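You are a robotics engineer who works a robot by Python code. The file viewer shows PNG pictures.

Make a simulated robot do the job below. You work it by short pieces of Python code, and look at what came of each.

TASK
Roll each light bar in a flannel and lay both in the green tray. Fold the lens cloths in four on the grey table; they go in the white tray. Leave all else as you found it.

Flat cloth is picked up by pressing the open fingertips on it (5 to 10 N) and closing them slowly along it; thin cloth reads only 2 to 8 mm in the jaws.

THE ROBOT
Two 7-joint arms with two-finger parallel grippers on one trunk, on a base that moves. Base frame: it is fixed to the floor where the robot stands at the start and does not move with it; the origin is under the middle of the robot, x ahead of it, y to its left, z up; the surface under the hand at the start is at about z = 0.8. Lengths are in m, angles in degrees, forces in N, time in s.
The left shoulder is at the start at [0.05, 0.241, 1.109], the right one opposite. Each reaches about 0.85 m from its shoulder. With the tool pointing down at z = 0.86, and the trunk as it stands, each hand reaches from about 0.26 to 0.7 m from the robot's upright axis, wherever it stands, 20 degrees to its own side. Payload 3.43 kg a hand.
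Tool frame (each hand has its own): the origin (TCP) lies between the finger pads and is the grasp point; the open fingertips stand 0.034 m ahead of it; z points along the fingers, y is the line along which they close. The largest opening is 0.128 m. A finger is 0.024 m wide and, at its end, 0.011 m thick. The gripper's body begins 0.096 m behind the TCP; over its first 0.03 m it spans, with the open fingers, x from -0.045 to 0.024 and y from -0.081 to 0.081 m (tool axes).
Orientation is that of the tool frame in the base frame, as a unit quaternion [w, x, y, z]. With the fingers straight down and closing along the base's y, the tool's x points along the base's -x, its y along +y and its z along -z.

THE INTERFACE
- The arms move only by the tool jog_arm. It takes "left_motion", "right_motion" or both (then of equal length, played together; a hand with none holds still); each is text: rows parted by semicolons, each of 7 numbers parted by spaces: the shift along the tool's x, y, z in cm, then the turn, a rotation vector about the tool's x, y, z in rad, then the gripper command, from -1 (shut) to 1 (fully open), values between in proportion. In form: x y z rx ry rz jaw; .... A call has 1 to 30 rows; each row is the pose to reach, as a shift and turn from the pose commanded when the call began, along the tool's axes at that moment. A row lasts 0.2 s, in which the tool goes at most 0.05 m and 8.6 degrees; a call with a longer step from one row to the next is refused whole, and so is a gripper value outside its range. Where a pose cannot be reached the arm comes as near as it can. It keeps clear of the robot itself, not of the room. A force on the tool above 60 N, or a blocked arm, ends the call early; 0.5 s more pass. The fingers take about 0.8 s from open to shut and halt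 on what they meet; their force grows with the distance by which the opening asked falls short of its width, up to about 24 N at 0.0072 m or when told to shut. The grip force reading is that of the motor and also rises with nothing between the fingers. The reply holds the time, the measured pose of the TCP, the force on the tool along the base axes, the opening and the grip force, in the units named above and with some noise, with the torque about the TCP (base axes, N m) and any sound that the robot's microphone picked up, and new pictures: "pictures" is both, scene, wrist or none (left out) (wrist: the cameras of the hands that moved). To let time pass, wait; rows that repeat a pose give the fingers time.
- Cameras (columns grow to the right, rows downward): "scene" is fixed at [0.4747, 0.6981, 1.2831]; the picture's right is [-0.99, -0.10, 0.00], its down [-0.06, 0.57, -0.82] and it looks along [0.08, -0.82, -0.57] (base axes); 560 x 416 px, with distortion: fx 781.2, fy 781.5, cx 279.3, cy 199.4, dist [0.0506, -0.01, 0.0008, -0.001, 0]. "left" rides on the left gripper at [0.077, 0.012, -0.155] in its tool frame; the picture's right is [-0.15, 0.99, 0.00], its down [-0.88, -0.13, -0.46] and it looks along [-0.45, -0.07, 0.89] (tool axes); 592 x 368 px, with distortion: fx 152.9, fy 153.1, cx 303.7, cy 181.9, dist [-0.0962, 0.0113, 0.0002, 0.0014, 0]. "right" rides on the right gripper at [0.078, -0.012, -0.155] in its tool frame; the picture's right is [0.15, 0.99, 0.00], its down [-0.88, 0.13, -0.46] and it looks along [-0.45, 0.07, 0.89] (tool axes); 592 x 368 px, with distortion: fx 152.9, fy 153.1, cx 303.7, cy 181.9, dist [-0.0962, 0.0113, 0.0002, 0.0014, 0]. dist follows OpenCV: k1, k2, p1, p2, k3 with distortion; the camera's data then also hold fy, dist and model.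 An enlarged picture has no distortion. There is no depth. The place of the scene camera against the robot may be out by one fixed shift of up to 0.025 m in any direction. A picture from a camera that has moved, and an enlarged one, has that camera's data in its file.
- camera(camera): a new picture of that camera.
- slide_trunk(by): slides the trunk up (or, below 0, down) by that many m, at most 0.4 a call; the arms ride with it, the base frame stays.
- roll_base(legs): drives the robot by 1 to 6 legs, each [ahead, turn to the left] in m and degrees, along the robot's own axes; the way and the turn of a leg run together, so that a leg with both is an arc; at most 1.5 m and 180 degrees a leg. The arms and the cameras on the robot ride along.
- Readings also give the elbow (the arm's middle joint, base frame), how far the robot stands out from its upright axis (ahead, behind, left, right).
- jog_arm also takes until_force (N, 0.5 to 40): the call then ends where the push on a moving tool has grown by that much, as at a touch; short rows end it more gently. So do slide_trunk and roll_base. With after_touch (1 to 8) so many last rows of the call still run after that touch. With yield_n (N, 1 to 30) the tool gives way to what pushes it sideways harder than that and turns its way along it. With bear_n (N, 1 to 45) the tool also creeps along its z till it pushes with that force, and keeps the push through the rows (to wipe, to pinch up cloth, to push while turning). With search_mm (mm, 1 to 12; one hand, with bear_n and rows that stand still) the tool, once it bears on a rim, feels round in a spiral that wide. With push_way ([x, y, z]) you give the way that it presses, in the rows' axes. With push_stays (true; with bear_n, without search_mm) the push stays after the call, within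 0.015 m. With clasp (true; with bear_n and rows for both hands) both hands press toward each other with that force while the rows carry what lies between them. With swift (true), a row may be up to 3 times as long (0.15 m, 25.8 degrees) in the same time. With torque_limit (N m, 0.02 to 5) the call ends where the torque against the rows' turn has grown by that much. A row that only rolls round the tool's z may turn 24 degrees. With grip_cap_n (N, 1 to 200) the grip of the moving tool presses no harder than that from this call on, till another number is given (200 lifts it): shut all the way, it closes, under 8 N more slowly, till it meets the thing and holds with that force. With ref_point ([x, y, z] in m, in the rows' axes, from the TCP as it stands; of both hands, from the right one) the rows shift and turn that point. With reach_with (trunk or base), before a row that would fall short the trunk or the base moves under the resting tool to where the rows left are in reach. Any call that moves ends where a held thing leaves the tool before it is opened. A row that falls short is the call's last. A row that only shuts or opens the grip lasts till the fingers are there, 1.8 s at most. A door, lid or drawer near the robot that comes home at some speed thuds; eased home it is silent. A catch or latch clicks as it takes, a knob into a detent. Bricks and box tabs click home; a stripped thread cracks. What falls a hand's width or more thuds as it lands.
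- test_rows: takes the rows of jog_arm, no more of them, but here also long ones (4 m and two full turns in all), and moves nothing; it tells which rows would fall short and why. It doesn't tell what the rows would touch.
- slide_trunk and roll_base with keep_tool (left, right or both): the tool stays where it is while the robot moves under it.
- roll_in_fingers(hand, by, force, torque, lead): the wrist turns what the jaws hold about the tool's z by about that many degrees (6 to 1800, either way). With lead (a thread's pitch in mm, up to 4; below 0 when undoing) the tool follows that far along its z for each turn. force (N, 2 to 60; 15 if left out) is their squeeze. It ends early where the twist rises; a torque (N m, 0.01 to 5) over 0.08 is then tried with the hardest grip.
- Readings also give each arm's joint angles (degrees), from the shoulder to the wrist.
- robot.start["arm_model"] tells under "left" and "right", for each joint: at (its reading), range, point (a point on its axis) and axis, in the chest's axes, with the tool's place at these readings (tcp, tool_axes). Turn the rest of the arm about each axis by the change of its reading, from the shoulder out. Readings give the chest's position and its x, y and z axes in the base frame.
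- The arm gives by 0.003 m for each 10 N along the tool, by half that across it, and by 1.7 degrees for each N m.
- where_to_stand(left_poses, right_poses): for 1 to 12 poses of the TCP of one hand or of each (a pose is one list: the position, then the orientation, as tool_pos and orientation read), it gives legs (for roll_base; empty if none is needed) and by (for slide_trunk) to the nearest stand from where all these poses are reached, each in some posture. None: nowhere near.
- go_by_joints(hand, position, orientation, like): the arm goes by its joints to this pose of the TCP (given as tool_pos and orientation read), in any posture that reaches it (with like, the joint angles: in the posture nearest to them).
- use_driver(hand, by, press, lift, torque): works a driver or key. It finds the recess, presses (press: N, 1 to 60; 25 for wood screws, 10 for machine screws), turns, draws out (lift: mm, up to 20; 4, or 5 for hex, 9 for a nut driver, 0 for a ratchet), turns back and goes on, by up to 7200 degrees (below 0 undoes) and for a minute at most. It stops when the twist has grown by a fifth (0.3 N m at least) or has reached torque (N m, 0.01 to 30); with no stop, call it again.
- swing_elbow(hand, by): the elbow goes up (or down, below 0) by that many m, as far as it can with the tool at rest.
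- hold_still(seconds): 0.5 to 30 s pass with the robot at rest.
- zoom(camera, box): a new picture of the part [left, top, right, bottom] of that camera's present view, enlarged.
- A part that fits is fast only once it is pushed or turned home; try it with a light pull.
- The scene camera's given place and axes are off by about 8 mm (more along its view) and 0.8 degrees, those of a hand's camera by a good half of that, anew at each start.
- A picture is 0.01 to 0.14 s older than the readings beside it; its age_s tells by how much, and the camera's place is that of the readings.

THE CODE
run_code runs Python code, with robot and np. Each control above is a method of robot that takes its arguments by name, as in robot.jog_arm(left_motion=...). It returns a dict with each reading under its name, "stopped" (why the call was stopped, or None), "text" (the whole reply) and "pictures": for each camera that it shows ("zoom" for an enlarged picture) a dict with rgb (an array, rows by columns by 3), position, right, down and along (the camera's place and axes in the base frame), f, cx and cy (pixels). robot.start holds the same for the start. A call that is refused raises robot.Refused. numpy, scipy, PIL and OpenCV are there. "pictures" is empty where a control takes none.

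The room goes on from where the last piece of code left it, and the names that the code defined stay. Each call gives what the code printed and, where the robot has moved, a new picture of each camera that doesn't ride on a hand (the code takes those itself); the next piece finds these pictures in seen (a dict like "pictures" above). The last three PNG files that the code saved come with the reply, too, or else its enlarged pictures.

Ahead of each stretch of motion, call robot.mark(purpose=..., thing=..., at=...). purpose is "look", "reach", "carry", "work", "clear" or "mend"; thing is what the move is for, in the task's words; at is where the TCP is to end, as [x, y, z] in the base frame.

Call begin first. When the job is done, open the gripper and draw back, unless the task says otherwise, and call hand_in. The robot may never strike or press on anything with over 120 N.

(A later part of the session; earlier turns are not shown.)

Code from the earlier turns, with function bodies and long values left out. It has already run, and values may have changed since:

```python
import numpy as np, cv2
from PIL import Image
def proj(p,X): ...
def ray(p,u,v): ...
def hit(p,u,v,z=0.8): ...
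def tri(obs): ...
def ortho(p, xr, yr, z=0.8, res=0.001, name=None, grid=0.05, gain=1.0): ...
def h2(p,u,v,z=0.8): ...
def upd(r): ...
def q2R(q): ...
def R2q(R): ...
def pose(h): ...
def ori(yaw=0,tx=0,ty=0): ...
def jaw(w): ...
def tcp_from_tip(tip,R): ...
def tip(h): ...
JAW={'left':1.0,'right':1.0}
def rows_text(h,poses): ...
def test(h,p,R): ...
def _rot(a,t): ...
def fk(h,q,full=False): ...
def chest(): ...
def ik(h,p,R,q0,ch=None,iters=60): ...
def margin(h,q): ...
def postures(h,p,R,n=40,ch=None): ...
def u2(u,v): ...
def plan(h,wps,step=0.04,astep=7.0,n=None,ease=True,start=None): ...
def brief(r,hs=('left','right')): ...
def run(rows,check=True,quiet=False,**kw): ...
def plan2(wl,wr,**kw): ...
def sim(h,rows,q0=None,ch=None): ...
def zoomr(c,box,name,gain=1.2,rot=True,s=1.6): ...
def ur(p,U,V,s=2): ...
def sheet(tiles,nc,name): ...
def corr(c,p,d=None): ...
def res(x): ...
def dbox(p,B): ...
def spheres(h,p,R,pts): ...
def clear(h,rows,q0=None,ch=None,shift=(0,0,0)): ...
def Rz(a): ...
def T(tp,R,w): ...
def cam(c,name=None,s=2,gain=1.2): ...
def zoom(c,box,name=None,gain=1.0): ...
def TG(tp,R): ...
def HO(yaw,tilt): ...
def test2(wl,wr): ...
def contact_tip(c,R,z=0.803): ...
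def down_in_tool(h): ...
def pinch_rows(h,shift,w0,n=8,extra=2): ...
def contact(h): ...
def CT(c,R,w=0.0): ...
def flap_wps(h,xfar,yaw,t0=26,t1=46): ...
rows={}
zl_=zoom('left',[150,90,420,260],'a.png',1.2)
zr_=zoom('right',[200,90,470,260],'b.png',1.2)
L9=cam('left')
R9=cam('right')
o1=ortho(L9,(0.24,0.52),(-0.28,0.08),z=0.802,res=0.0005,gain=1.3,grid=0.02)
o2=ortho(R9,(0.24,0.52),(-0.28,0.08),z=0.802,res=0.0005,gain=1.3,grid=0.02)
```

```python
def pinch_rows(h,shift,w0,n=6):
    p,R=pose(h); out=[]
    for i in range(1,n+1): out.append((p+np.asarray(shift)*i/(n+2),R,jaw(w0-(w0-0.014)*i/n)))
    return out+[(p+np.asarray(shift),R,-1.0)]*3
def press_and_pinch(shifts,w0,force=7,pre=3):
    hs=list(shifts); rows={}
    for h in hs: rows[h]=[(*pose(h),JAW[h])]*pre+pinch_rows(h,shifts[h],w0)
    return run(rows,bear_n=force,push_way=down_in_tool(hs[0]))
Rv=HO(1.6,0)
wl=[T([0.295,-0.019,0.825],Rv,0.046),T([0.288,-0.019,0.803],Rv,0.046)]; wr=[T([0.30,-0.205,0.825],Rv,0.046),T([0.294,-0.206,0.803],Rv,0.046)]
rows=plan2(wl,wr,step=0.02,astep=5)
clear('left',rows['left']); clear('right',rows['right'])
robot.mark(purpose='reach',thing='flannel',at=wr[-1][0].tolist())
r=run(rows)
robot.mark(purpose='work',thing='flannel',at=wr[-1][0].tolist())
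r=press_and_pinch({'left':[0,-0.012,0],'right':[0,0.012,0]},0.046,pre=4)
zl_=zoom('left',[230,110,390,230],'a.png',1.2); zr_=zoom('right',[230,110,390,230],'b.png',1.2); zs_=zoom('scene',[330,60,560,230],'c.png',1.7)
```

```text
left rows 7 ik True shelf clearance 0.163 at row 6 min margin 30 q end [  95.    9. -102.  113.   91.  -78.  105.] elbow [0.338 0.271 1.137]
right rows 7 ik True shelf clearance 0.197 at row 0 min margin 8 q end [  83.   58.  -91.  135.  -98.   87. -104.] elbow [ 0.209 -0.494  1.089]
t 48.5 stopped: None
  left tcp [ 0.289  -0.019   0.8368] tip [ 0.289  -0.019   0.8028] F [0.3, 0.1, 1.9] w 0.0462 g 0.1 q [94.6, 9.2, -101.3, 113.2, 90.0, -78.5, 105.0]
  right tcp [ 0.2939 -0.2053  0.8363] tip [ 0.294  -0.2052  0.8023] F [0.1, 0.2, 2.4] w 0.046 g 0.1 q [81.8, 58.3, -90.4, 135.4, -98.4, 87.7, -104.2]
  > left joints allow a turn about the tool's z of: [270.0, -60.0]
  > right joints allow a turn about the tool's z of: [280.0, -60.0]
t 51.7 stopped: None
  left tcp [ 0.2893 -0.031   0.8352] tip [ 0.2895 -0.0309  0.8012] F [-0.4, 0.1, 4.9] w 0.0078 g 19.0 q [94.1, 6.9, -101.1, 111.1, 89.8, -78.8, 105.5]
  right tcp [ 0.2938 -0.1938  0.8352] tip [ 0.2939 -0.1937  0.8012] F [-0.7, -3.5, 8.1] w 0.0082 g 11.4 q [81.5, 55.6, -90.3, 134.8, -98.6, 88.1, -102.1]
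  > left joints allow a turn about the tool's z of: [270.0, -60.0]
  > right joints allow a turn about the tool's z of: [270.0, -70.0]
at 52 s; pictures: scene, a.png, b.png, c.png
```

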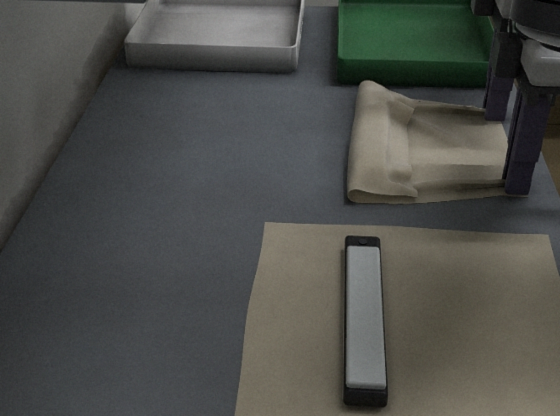

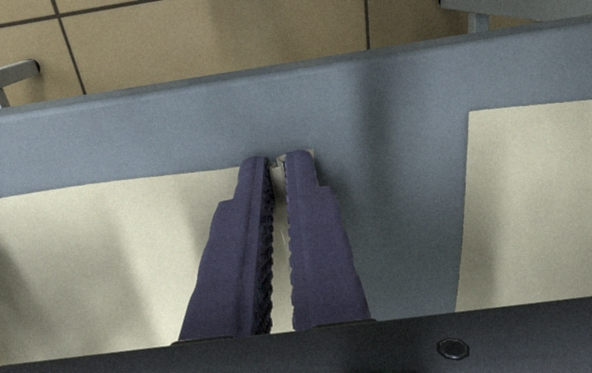

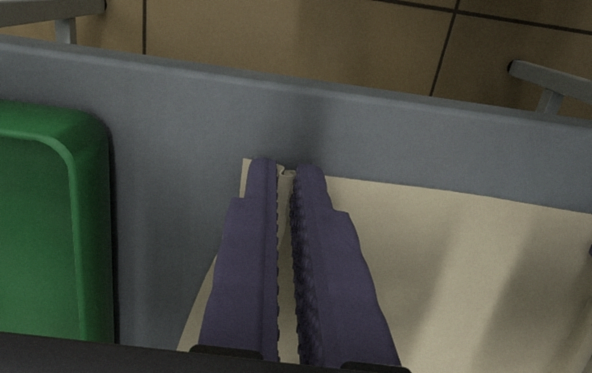

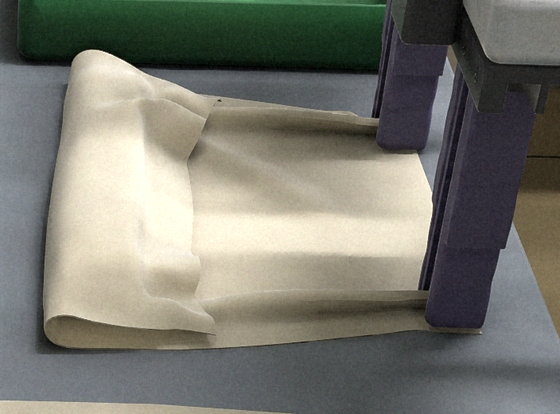

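```python
def tail_wps(h,xn,yaw=1.6,t1=16):
    t=tip(h); y=t[1]; L=xn-t[0]; k=L/0.144
    pts=[(xn-0.130*k,0.803+0.035*k),(xn-0.085*k,0.803+0.088*k),(xn-0.01,0.803+0.115*k),(xn+0.05,0.803+0.092*k),(xn+0.08*k,0.85),(xn+0.088*k,0.82)]
    return [T([x,y+(x-t[0])*np.tan(np.radians(yaw)),z],HO(yaw,t1*min(1,(i+1)/5)),0) for i,(x,z) in enumerate(pts)]
wl=tail_wps('left',0.433); wr=tail_wps('right',0.437)
rows=plan2(wl,wr,step=0.02)
clear('left',rows['left']); clear('right',rows['right'])
robot.mark(purpose='work',thing='flannel round the light bar',at=wr[-1][0].tolist())
r=run(rows)
zl_=zoom('left',[150,60,420,230],'a.png',1.2); zr_=zoom('right',[200,60,470,230],'b.png',1.2); zs_=zoom('scene',[240,60,460,220],'c.png',1.7)
```

```text
left rows 21 ik True shelf clearance 0.061 at row 18 min margin 28 q end [  95.    5. -102.   79.   81.  -75.   78.] elbow [0.339 0.249 1.133]
right rows 21 ik True shelf clearance 0.057 at row 18 min margin 8 q end [  84.   42.  -88.   99. -108.   80. -123.] elbow [ 0.273 -0.432  1.088]
t 56.3 stopped: None
  left tcp [ 0.5115 -0.025   0.8488] tip [ 0.5208 -0.0246  0.8161] F [-1.4, 1.2, 2.5] w 0.0078 g 19.6 q [94.9, 4.7, -103.0, 78.5, 81.6, -75.0, 77.8]
  right tcp [ 0.5151 -0.187   0.8493] tip [ 0.5245 -0.1867  0.8166] F [-1.3, 0.0, 0.8] w 0.0082 g 11.1 q [83.6, 41.6, -87.7, 99.5, -108.6, 80.1, -122.3]
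  > left joints allow a turn about the tool's z of: [250.0, -130.0]
  > right joints allow a turn about the tool's z of: [320.0, -50.0]
at 57 s; pictures: scene, a.png, b.png, c.png
```

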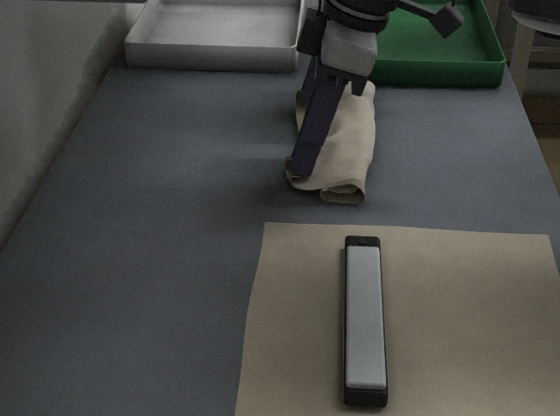

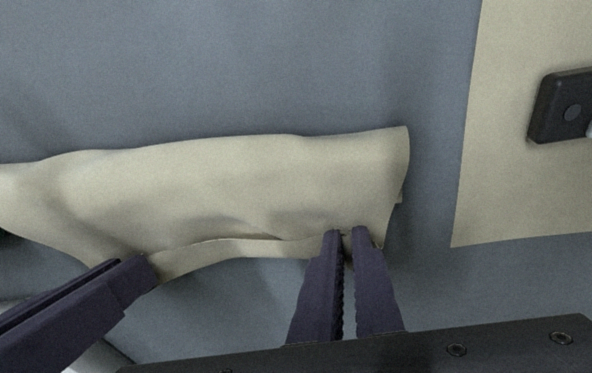

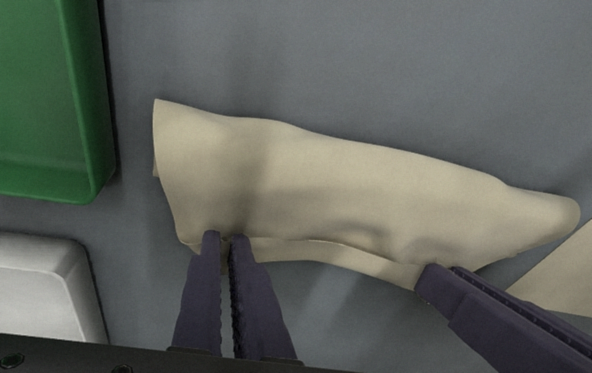

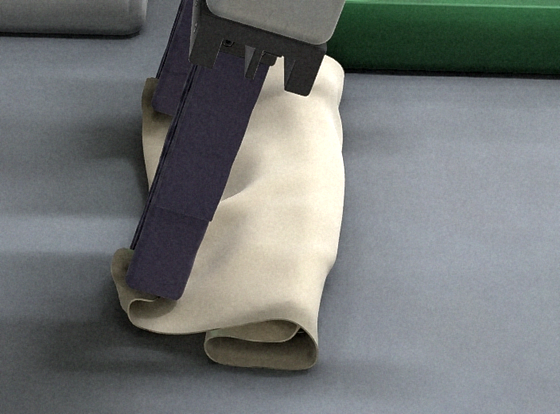

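```python
rows={}
for h in('left','right'):
    p,R=pose(h); j=jaw(0.032)
    rows[h]=[(p,R,j),(p+[0.008,0,0.002],R,j),(p+[0.016,0,0.012],R,j)]
st={h:rows[h][-1] for h in rows}
wl=[T([0.525,0.0,0.865],HO(0,20),0.04),T([0.47,0.20,0.90],HO(-10,24),0.046)]
wr=[T([0.52,-0.18,0.862],HO(-10,16),0.05),T([0.475,-0.125,0.872],ori(-88,0,12),0.08)]
N=15
rows['left']+=plan('left',wl,start=st['left'],n=N); rows['right']+=plan('right',wr,start=st['right'],n=N)
clear('left',rows['left']); clear('right',rows['right'])
print([round(float(np.linalg.norm(a[0]-b[0])),3) for a,b in zip(rows['left'],rows['right'])])
robot.mark(purpose='reach',thing='rolled light bar',at=wr[-1][0].tolist())
r=run(rows)
R10=cam('right','a.png'); L10=cam('left'); zs_=zoom('scene',[240,60,460,220],'b.png',1.7)
o1=ortho(R10,(0.38,0.6),(-0.28,0.08),z=0.815,res=0.0005,gain=1.3,grid=0.02)
o2=ortho(zs_,(0.38,0.6),(-0.28,0.08),z=0.815,res=0.0005,gain=1.6,grid=0.02)
Image.fromarray(np.vstack([o1,o2])).save('c.png')
```

```text
left rows 18 ik True shelf clearance 0.043 at row 2 min margin 23 q end [ 108.   54. -103.  121.   79.  -73.   59.] elbow [0.218 0.482 1.165]
right rows 18 ik True shelf clearance 0.026 at row 17 min margin 21 q end [ 83.  37. -76.  93. -88.  91. -37.] elbow [ 0.288 -0.411  1.083]
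[0.162, 0.162, 0.162, 0.164, 0.167, 0.173, 0.181, 0.191, 0.201, 0.213, 0.227, 0.241, 0.257, 0.275, 0.294, 0.313, 0.327, 0.336]
t 61.2 stopped: None
  left tcp [0.4561 0.2029 0.9306] tip [0.4695 0.2004 0.8994] F [0.0, -0.3, 1.4] w 0.0458 g 0.1 q [106.3, 54.8, -102.0, 120.8, 78.9, -73.0, 58.7]
  right tcp [ 0.475  -0.1319  0.9056] tip [ 0.475  -0.1249  0.8723] F [-0.2, -0.3, 0.5] w 0.0805 g 0.0 q [83.4, 36.7, -76.3, 92.6, -88.0, 90.2, -36.9]
  > left joints allow a turn about the tool's z of: [230.0, -110.0]
  > right joints allow a turn about the tool's z of: [210.0, -130.0]
at 61 s; pictures: scene, a.png, b.png, c.png
```

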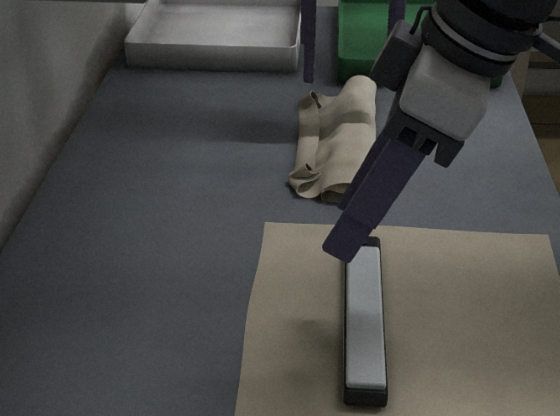

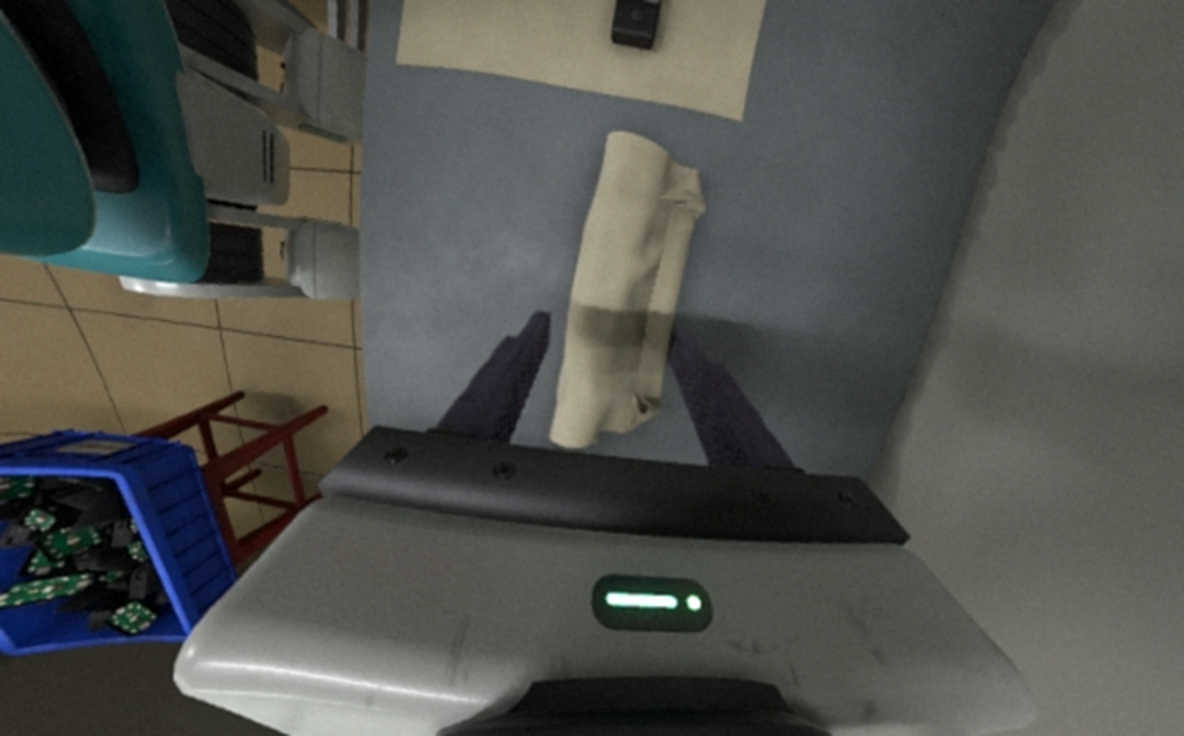

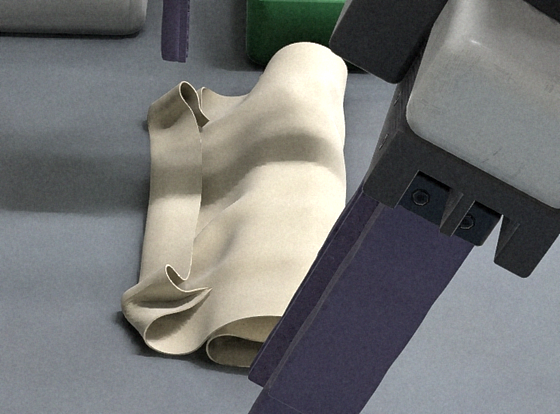

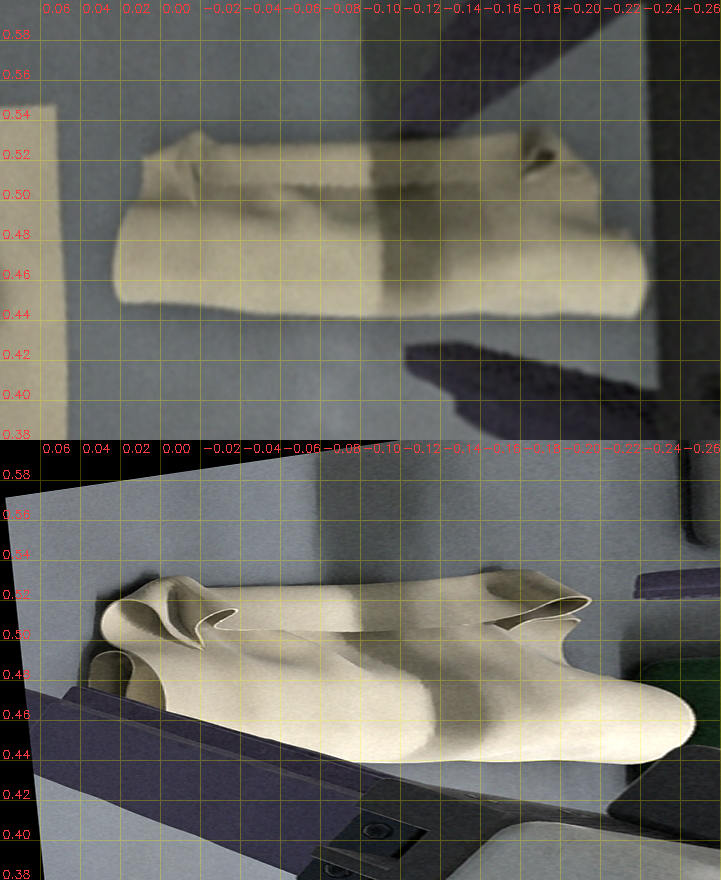

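```python
Rg=Rz(-2.5)*ori(-90,0,10)
wr=[T([0.466,-0.11,0.84],Rg,0.064),T([0.4645,-0.105,0.8075],Rg,0.064)]
rows={'right':plan('right',wr,step=0.015)}
robot.mark(purpose='reach',thing='rolled light bar',at=wr[-1][0].tolist())
r=run(rows,until_force=8)
zr_=zoom('right',[220,70,400,230],'a.png',1.2)
r=run({'right':[(*pose('right'),-1.0)]},grip_cap_n=18)
zr2=zoom('right',[220,70,400,230],'b.png',1.2); zs_=zoom('scene',[240,60,460,220],'c.png',1.7)
```

```text
t 64.5 stopped: None
  right tcp [ 0.4641 -0.1111  0.8411] tip [ 0.4642 -0.105   0.8076] F [-0.5, 0.9, 0.8] w 0.0643 g 0.1 q [77.9, 34.3, -80.4, 94.2, -94.5, 84.5, -28.6]
  > right joints allow a turn about the tool's z of: [200.0, -140.0]
t 66.1 stopped: None
  right tcp [ 0.4642 -0.1109  0.8414] tip [ 0.4643 -0.1049  0.8079] F [-0.5, -0.5, 1.2] w 0.0367 g 16.9 q [77.9, 34.3, -80.4, 94.4, -94.7, 84.5, -28.4]
  > right joints allow a turn about the tool's z of: [200.0, -140.0]
at 66 s; pictures: scene, a.png, b.png, c.png
```

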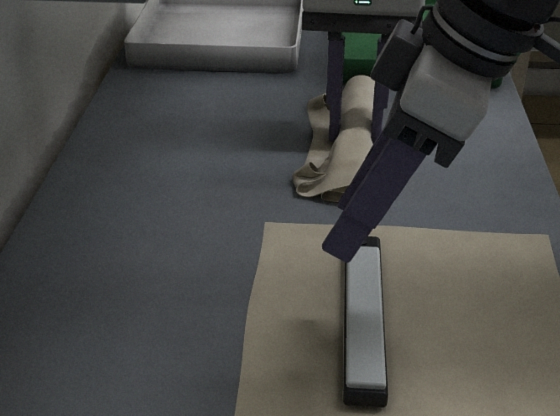

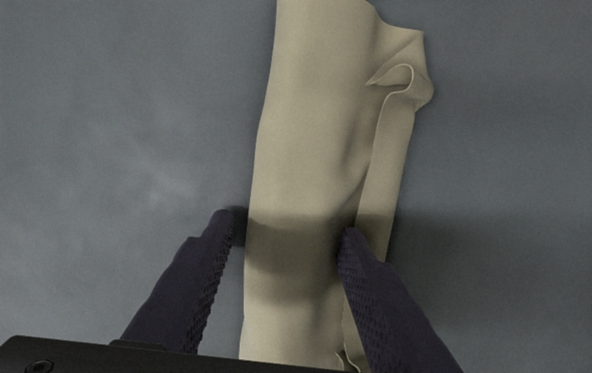

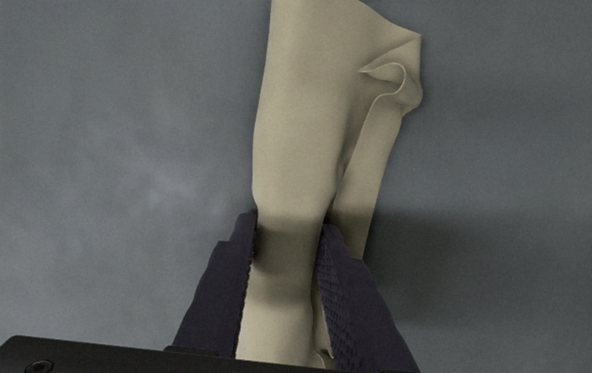

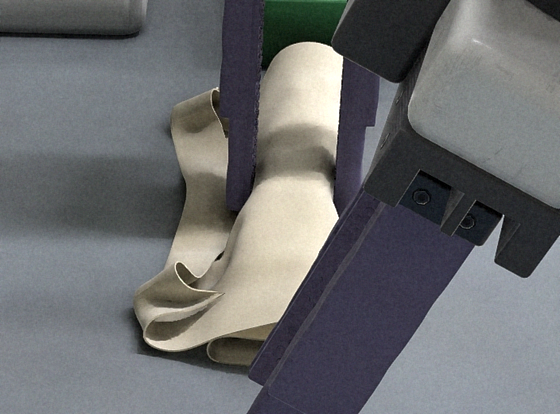

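```python
Rt=Rz(1.5)*ori(-90,0,10)
wr=[TG([0.455,-0.107,0.85],Rg),TG([0.41,-0.16,0.905],Rg),TG([0.35,-0.36,0.912],Rt),TG([0.345,-0.40,0.905],Rt)]
rows={'right':plan('right',wr,step=0.028)}; clear('right',rows['right'])
robot.mark(purpose='carry',thing='rolled light bar',at=wr[-1][0].tolist())
r=run(rows)
R11=cam('right','a.png'); zs_=zoom('scene',[330,0,530,110],'b.png',1.7)
o1=ortho(R11,(0.24,0.54),(-0.6,-0.22),z=0.843,res=0.0006,gain=1.3,grid=0.02)
o2=ortho(R11,(0.24,0.54),(-0.6,-0.22),z=0.915,res=0.0006,gain=1.3,grid=0.02)
Image.fromarray(np.hstack([o1,o2])).save('c.png')
```

```text
right rows 17 ik True shelf clearance 0.045 at row 1 min margin 18 q end [ 81.  86. -70. 110. -77.  97. -66.] elbow [ 0.069 -0.549  1.113]
t 70.1 stopped: None
  right tcp [ 0.3453 -0.4059  0.9382] tip [ 0.3452 -0.4001  0.9047] F [-0.7, 1.6, -0.2] w 0.0367 g 16.7 q [79.8, 86.2, -68.3, 110.2, -77.4, 97.0, -65.9]
  > right joints allow a turn about the tool's z of: [230.0, -100.0]
at 70 s; pictures: scene, a.png, b.png, c.png
```

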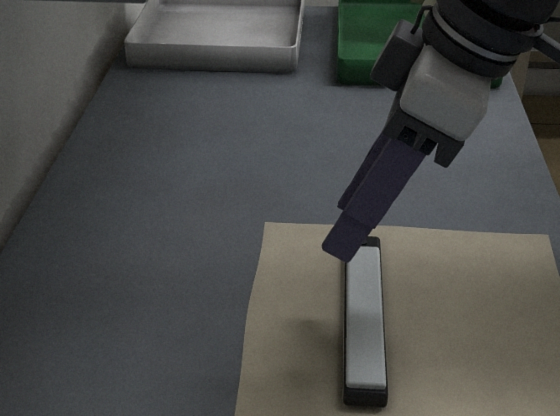

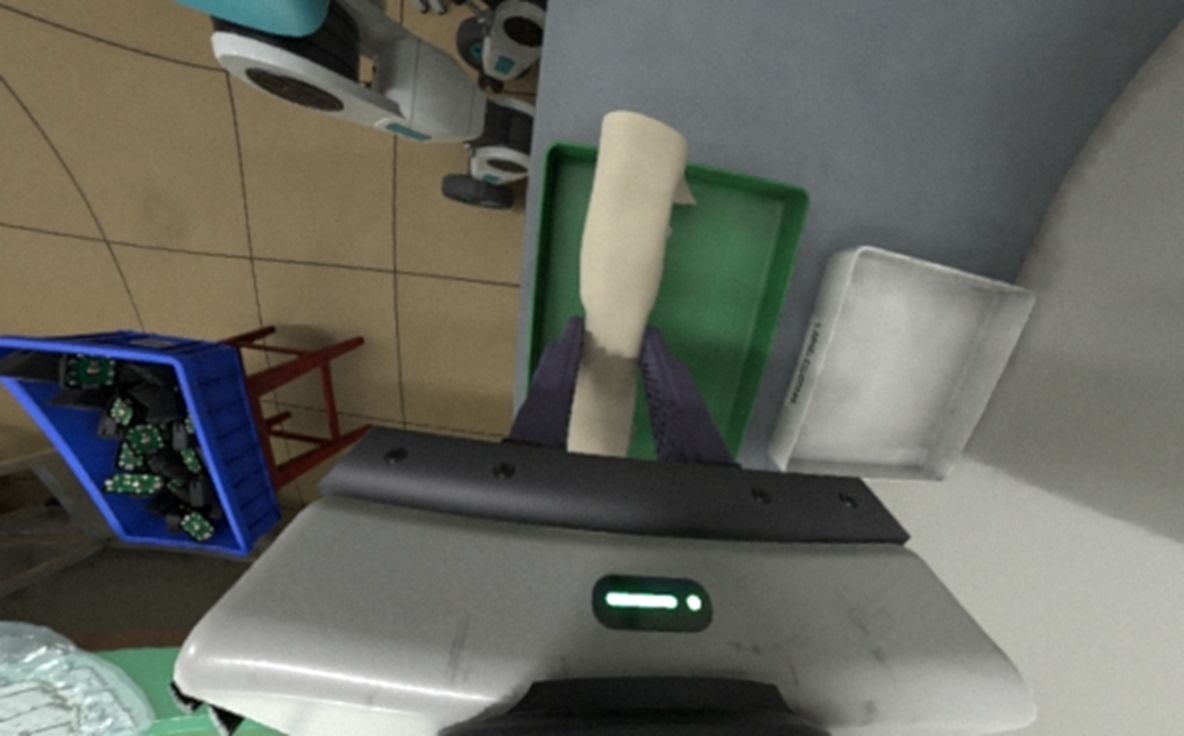

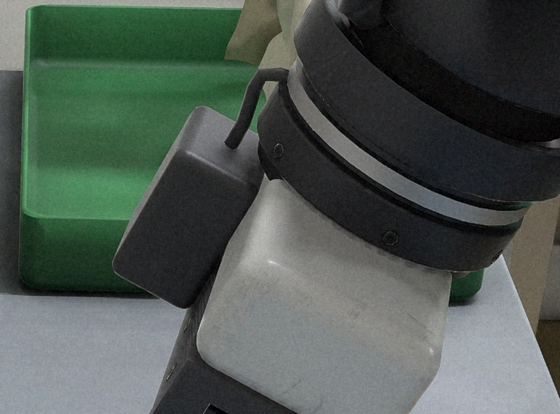

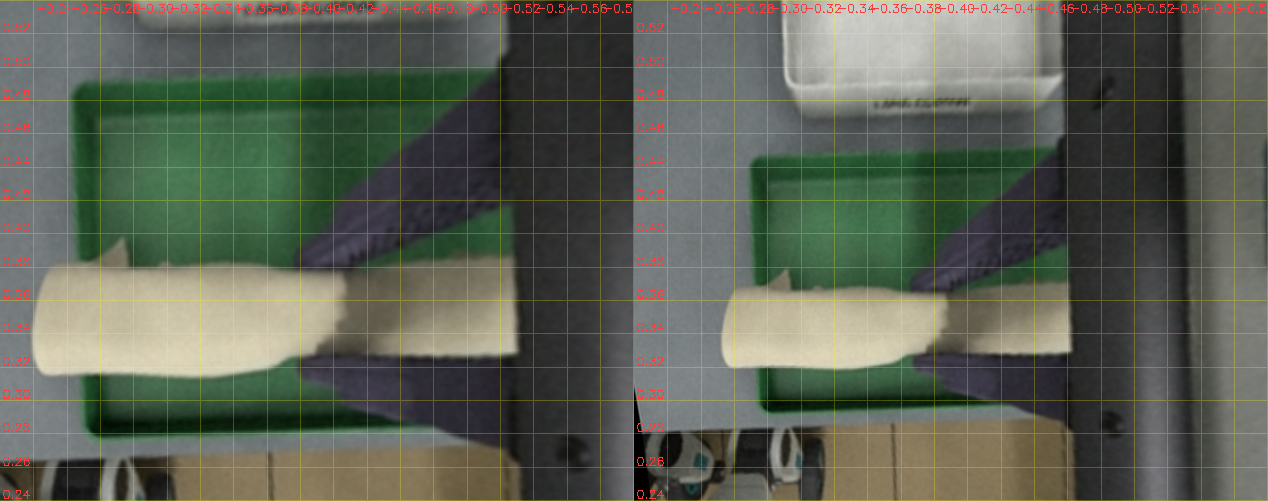

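```python
Rt=Rz(2)*ori(-90,0,10)
wr=[TG([0.343,-0.411,0.872],Rt),TG([0.362,-0.410,0.848],Rt),TG([0.405,-0.408,0.826],Rt),TG([0.437,-0.407,0.817],Rt)]
rows={'right':plan('right',wr,step=0.014)}; clear('right',rows['right'])
robot.mark(purpose='carry',thing='rolled light bar',at=wr[-1][0].tolist())
r=run(rows)
R12=cam('right','a.png'); zs_=zoom('scene',[330,0,480,100],'b.png',1.7); zr_=zoom('right',[220,40,420,230],'c.png',1.2)
```

```text
right rows 14 ik True shelf clearance 0.069 at row 13 min margin 19 q end [ 74.  71. -75.  89. -86.  88. -74.] elbow [ 0.147 -0.527  1.083]
t 73.3 stopped: None
  right tcp [ 0.437  -0.4129  0.8503] tip [ 0.4368 -0.4069  0.8168] F [-2.3, 0.0, -0.9] w 0.0367 g 16.9 q [76.1, 71.0, -77.3, 89.5, -84.8, 86.6, -74.5]
  > right joints allow a turn about the tool's z of: [240.0, -90.0]
at 73 s; pictures: scene, a.png, b.png, c.png
```

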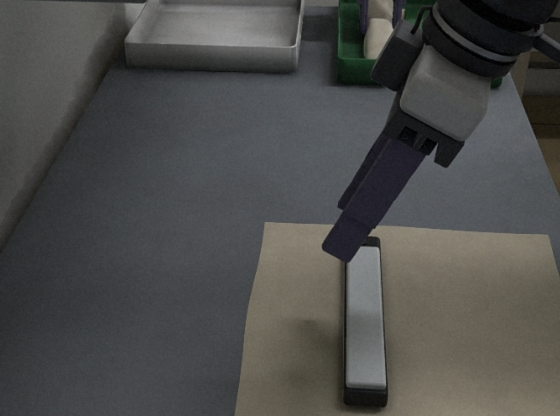

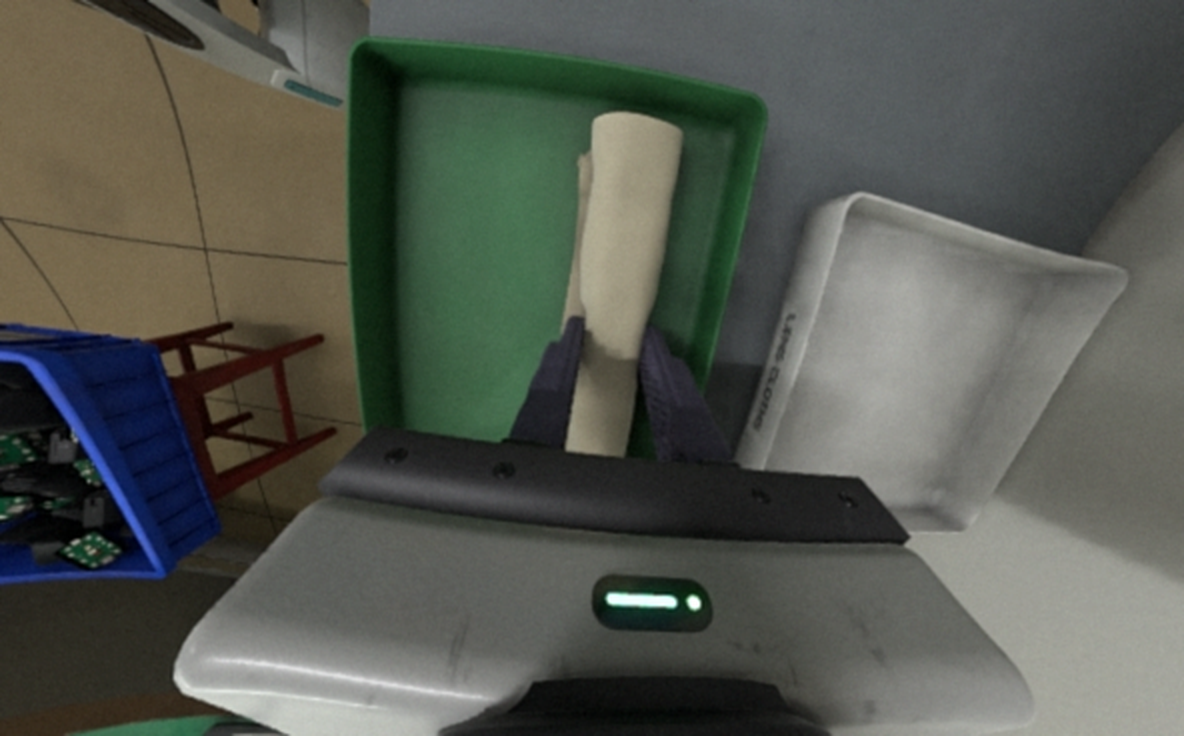

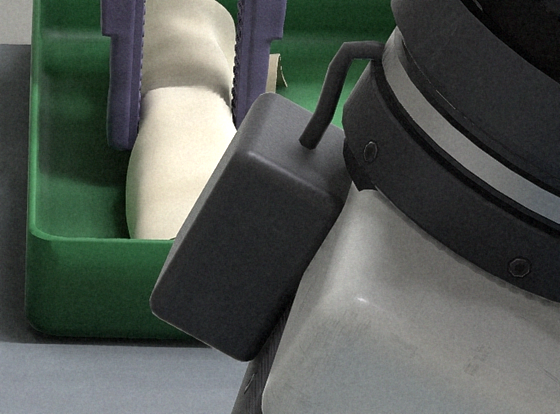

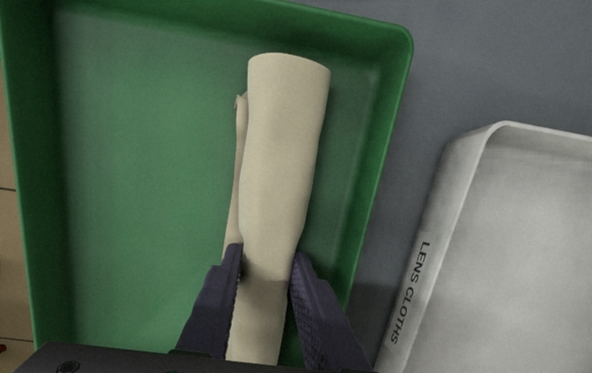

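```python
robot.mark(purpose='carry',thing='rolled light bar',at=tcp_from_tip([0.438,-0.407,0.811],Rt).tolist())
r=run({'right':plan('right',[TG([0.438,-0.407,0.811],Rt)],step=0.004,ease=False)},until_force=5)
p,R=pose('right'); j=jaw(0.054)
rr=[(p,R,j),(p+[0,0,0.008],R,j),(p+[0,0,0.03],R,j),(p+[0,0.003,0.06],R,j)]
robot.mark(purpose='clear',thing='rolled light bar',at=rr[-1][0].tolist())
r=run({'right':rr},grip_cap_n=200)
R13=cam('right','a.png'); zr_=zoom('right',[220,60,420,240],'b.png',1.2)
```

```text
t 74.6 stopped: stopped in row 2 (right hand): the force on the tool changed by as much as was asked; the commanded pose now lies on the row's line, as far along as the tool got
  right tcp [ 0.4381 -0.4125  0.8474] tip [ 0.438  -0.4066  0.8139] F [-1.7, 0.3, 3.2] w 0.0367 g 16.7 q [75.7, 70.7, -77.4, 89.2, -85.0, 86.2, -74.5]
  > right joints allow a turn about the tool's z of: [240.0, -90.0]
  > stopped in row 2 (right hand): the force on the tool changed by as much as was asked; the commanded pose now lies on the row's line, as far along as the tool got
t 76.3 stopped: None
  right tcp [ 0.4387 -0.4101  0.9069] tip [ 0.4384 -0.4042  0.8734] F [-1.1, -0.9, -0.6] w 0.0538 g 0.3 q [81.3, 70.1, -73.8, 89.2, -83.4, 95.2, -72.4]
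  > right joints allow a turn about the tool's z of: [240.0, -100.0]
at 76 s; pictures: scene, a.png, b.png
```

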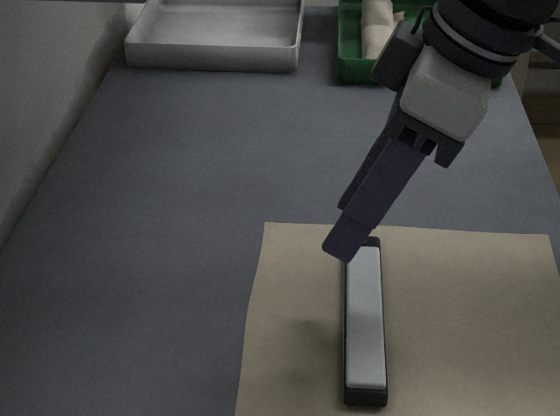

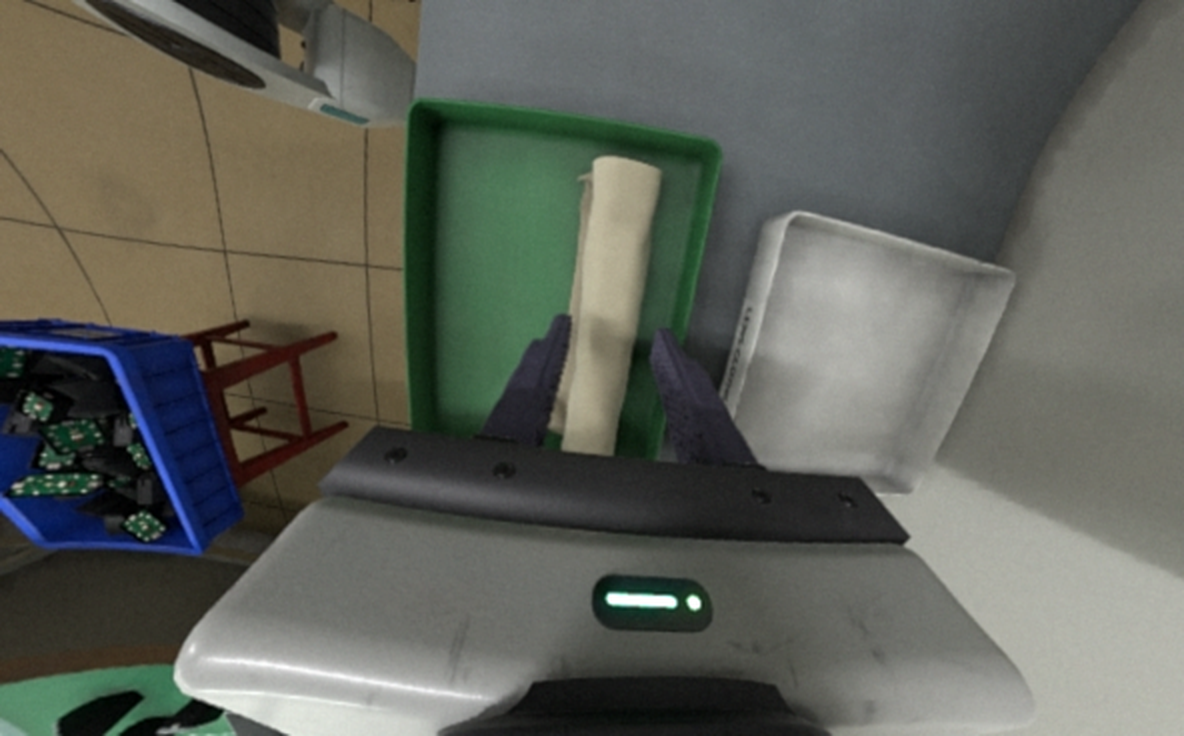

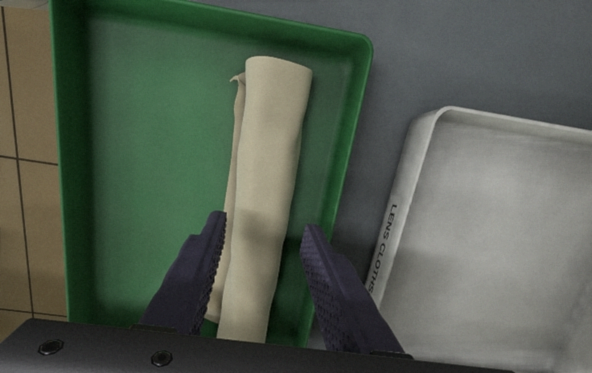

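```python
def handgap(a,b):
    """rough least distance between the two hands (boxes sampled by points)"""
    def pts(h,p,R,j):
        w=(j+1)*0.032; hw=max(0.069,w+0.017); sg=1 if h=='left' else -1
        L=[[x,y,z] for x in(-0.045,-0.01,0.024) for y in np.linspace(-hw,hw,7) for z in(-0.096,-0.125,-0.15)]
        L+=[[x,s*(w+t),z] for x in(-0.012,0.012) for s in(-1,1) for t in(0,0.014) for z in np.linspace(-0.09,0.034,6)]
        L+=[[0.036*np.cos(t),0.036*np.sin(t),z] for t in np.arange(0,6.2,0.785) for z in(-0.17,-0.2,-0.236,-0.27)]
        L+=[[x,0.012*sg+y,z] for x in(0.05,0.07,0.1) for y in(-0.014,0.014) for z in(-0.15,-0.18)]
        return np.asarray(p)+R.apply(L)
    from scipy.spatial.distance import cdist
    return cdist(pts('left',*a),pts('right',*b)).min()
def gaps(rows):
    cur={h:[(*pose(h),JAW[h])] for h in('left','right')}; rr={h:rows.get(h,cur[h]) for h in cur}; N=max(map(len,rr.values()))
    g=[handgap(rr['left'][min(i,len(rr['left'])-1)],rr['right'][min(i,len(rr['right'])-1)]) for i in range(N)]
    print('hand gap %.3f at row %d'%(min(g),int(np.argmin(g)))); return min(g)
def check(rows):
    for h in rows: clear(h,rows[h])
    return gaps(rows)
RfL=HO(1.7-12,26); RfR=HO(1.7+12,26)
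tl=contact_tip([0.529,0.284],RfL,0.803); tr=contact_tip([0.534,0.0965],RfR,0.803)
wl=[T(tl+[-0.03,-0.015,0.06],RfL,0.046),T(tl+[-0.003,0,0.02],RfL,0.046)]
wr=[T([0.45,-0.27,0.89],Rz(-55)*ori(0,8,8),0.05),T([0.51,0.02,0.865],HO(8,23),0.046),T(tr+[-0.003,0,0.02],RfR,0.046)]
rows=plan2(wl,wr); check(rows)
robot.mark(purpose='reach',thing='flannel',at=wr[-1][0].tolist())
r=run(rows)
L8=cam('left'); R8=cam('right')
o1=ortho(L8,(0.42,0.6),(0.02,0.36),z=0.802,res=0.0004,gain=1.3,grid=0.02)
o2=ortho(R8,(0.42,0.6),(0.02,0.36),z=0.802,res=0.0004,gain=1.3,grid=0.02)
Image.fromarray(np.vstack([o1,o2])).save('c.png')
```

```text
left rows 21 ik True shelf clearance 0.090 at row 20 min margin 23 q end [  97.   60. -107.  106.   73.  -59.   42.] elbow [0.2   0.5   1.128]
right rows 21 ik True shelf clearance 0.062 at row 0 min margin 20 q end [  84.   -1.  -90.   76. -119.   77. -114.] elbow [ 0.338 -0.216  1.081]
hand gap 0.055 at row 20
t 81.7 stopped: None
  left tcp [0.521  0.2847 0.859 ] tip [0.5356 0.2821 0.8284] F [-1.2, -0.2, 1.2] w 0.0458 g 0.0 q [97.5, 60.1, -106.7, 106.6, 73.4, -59.0, 42.0]
  right tcp [0.5282 0.0961 0.8579] tip [0.5428 0.0996 0.8274] F [-1.0, -1.6, 0.4] w 0.0478 g 0.1 q [85.0, -1.2, -91.2, 75.2, -118.5, 76.5, -113.6]
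  > left joints allow a turn about the tool's z of: [210.0, -130.0]
  > right joints allow a turn about the tool's z of: [310.0, -60.0]
at 82 s; pictures: scene, c.png
```

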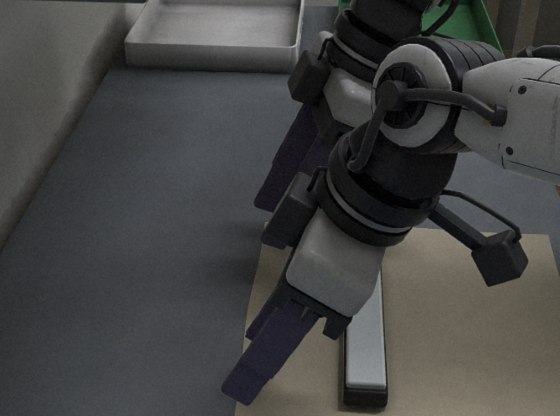

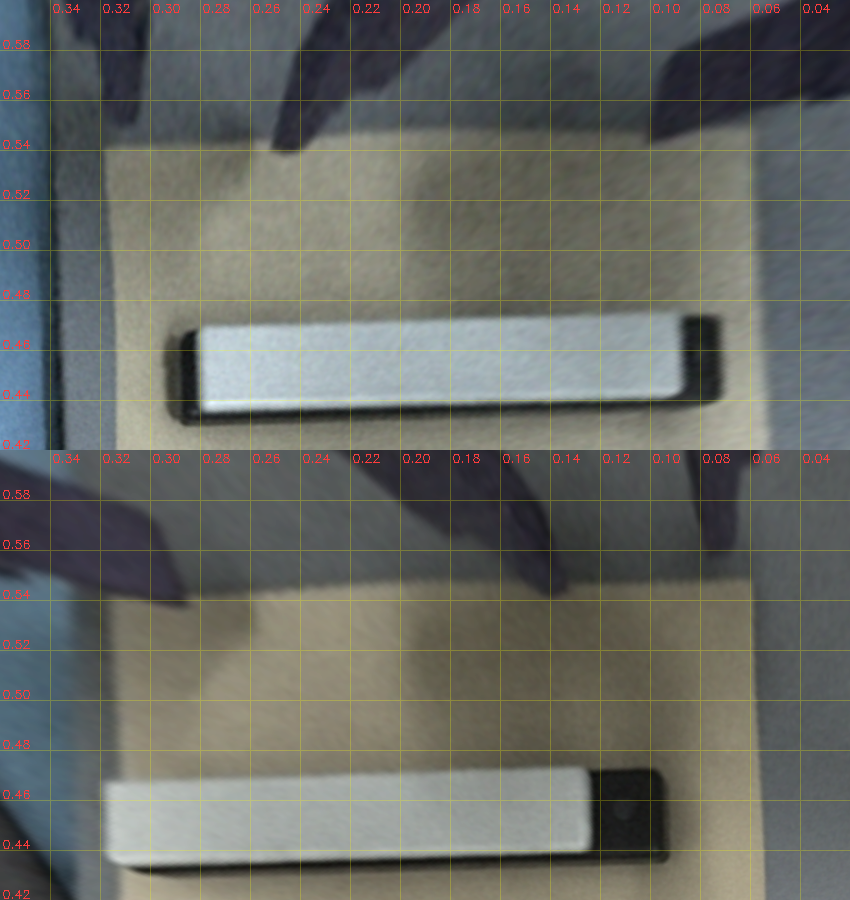

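```python
tl=contact_tip([0.529,0.284],RfL,0.8022); tr=contact_tip([0.534,0.0965],RfR,0.8022)
rows=plan2([T(tl,RfL,0.046)],[T(tr,RfR,0.046)],step=0.012)
robot.mark(purpose='work',thing='flannel',at=rows['right'][-1][0].tolist())
r=run(rows,quiet=True)
r=press_and_pinch({'left':-0.016*RfL.apply([0,1,0]),'right':0.016*RfR.apply([0,1,0])},0.046,pre=4)
zl_=zoom('left',[250,110,370,200],'a.png',1.2); zr_=zoom('right',[250,110,370,200],'b.png',1.2)
```

```text
t 85.7 stopped: None
  left tcp [0.5229 0.2697 0.8362] tip [0.538  0.2668 0.8059] F [-0.4, 0.7, 8.1] w 0.0036 g 2.2 q [93.8, 58.0, -106.7, 106.3, 69.0, -56.2, 45.5]
  right tcp [0.5268 0.1103 0.8368] tip [0.5413 0.1137 0.8063] F [-0.4, -2.8, 7.2] w 0.0022 g 24.0 q [83.1, -4.3, -92.7, 71.3, -119.6, 74.5, -113.5]
  > left joints allow a turn about the tool's z of: [220.0, -130.0]
  > right joints allow a turn about the tool's z of: [240.0, -60.0]
at 86 s; pictures: scene, a.png, b.png
```

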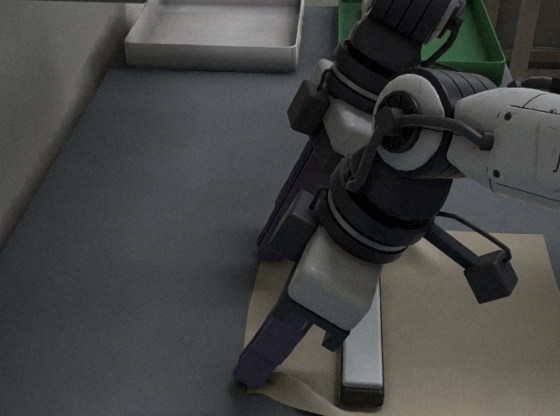

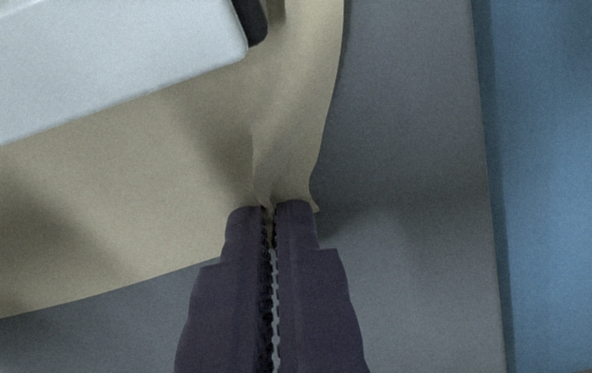

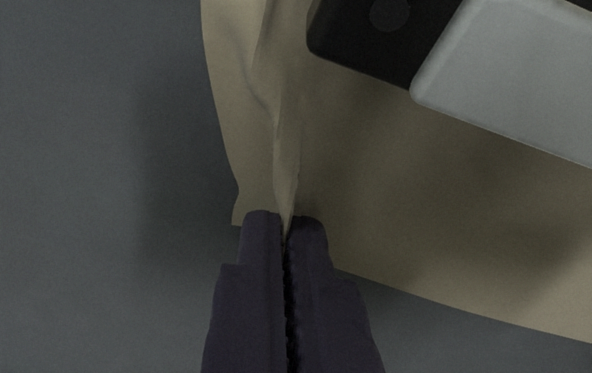

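```python
wl=flap_wps('left',0.4655,1.7-12,t1=44); wr=flap_wps('right',0.469,1.7+12,t1=44)
rows=plan2(wl,wr,step=0.014)
for h in rows:
    p,R,j=rows[h][-1]; rows[h]+=[(p+[-0.005,0,-0.002],R,-1),(p+[-0.009,0,-0.004],R,-1)]
check(rows)
robot.mark(purpose='work',thing='flannel round the light bar',at=rows['right'][-1][0].tolist())
r=run(rows)
zl_=zoom('left',[150,60,420,230],'a.png',1.2); zr_=zoom('right',[200,60,470,230],'b.png',1.2)
```

```text
left free length 0.06193985523176104 end (np.float64(0.42537894187287423), 0.83)
right free length 0.06185384346436251 end (np.float64(0.4289632334049247), 0.83)
left rows 16 ik True shelf clearance 0.102 at row 0 min margin 2 q end [  89.   83. -111.  142.   30.  -54.   69.] elbow [0.084 0.546 1.103]
right rows 16 ik True shelf clearance 0.095 at row 0 min margin 19 q end [  85.   -1. -101.  109. -142.   89.  -78.] elbow [ 0.336 -0.214  1.077]
hand gap 0.026 at row 0
t 89.3 stopped: None
  left tcp [0.4007 0.2703 0.8565] tip [0.4237 0.2662 0.8318] F [-1.0, -0.1, 2.6] w 0.002 g 24.3 q [86.0, 82.8, -108.1, 142.5, 30.4, -54.8, 69.4]
  right tcp [0.4051 0.1071 0.8564] tip [0.428  0.1128 0.8319] F [0.5, 0.5, 2.9] w 0.002 g 24.4 q [85.1, -1.5, -102.1, 109.0, -142.1, 88.4, -77.6]
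  > left joints allow a turn about the tool's z of: [250.0, -100.0]
  > right joints allow a turn about the tool's z of: [270.0, -120.0]
at 89 s; pictures: scene, a.png, b.png
```

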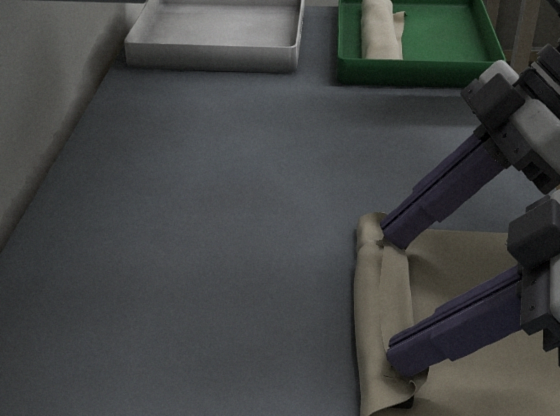

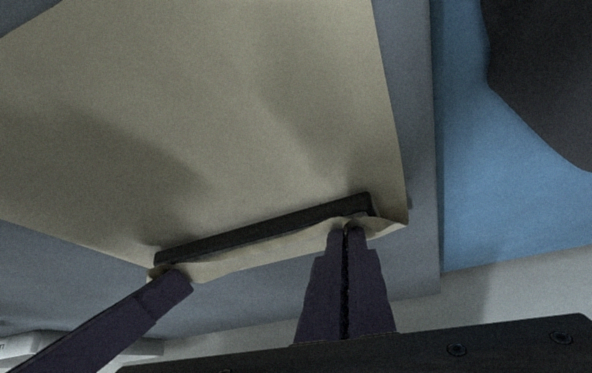

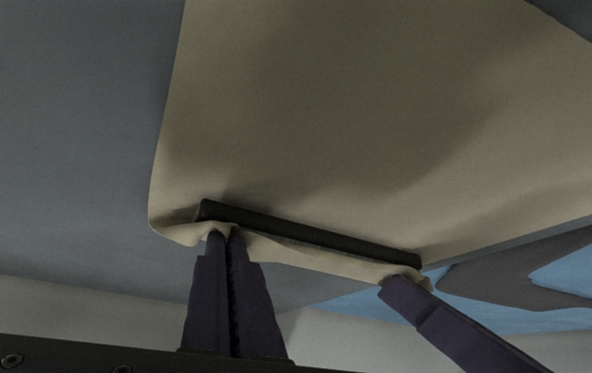

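```python
rows={}
for h in('left','right'):
    p,R=pose(h); j=jaw(0.03); s=-1 if h=='left' else 1; t=tip(h); yw=1.7+s*12
    rows[h]=[(p,R,j),T(t+[-0.008,0,0.002],HO(yw,40.5),0.03),T(t+[-0.020,0,0.010],HO(yw,35.5),0.03)]
    rows[h]+=plan(h,[T(t+[-0.105,-s*0.012,0.015],HO(1.7+s*3,6),0.046)],start=rows[h][-1],n=6,ease=False)
check(rows)
robot.mark(purpose='reach',thing='flannel',at=rows['right'][-1][0].tolist())
r=run(rows)
L9=cam('left'); R9=cam('right')
o1=ortho(L9,(0.22,0.50),(0.02,0.36),z=0.801,res=0.0005,gain=1.3,grid=0.02)
o2=ortho(R9,(0.22,0.50),(0.02,0.36),z=0.801,res=0.0005,gain=1.3,grid=0.02)
Image.fromarray(np.hstack([o1,o2])).save('c.png'); zs_=zoom('scene',[300,200,560,416],'b.png',1.7)
```

```text
left rows 9 ik True shelf clearance 0.210 at row 8 min margin 1 q end [ 100.   74. -100.  136.   87.  -85.   61.] elbow [0.132 0.534 1.125]
right rows 9 ik True shelf clearance 0.165 at row 2 min margin 16 q end [  83.   -5.  -83.   98. -102.   99.  -84.] elbow [ 0.335 -0.197  1.074]
hand gap 0.033 at row 5
t 92.3 stopped: None
  left tcp [0.3152 0.2784 0.8805] tip [0.3187 0.2784 0.8467] F [-1.2, -1.2, 1.7] w 0.046 g 0.0 q [101.2, 73.9, -102.0, 136.3, 86.0, -84.2, 61.0]
  right tcp [0.319  0.1017 0.8801] tip [0.3225 0.1021 0.8463] F [-0.6, 0.0, 0.0] w 0.046 g 0.1 q [82.4, -4.6, -83.7, 97.8, -102.7, 98.4, -84.0]
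  > left joints allow a turn about the tool's z of: [230.0, -110.0]
  > right joints allow a turn about the tool's z of: [260.0, -90.0]
at 92 s; pictures: scene, c.png, b.png
```

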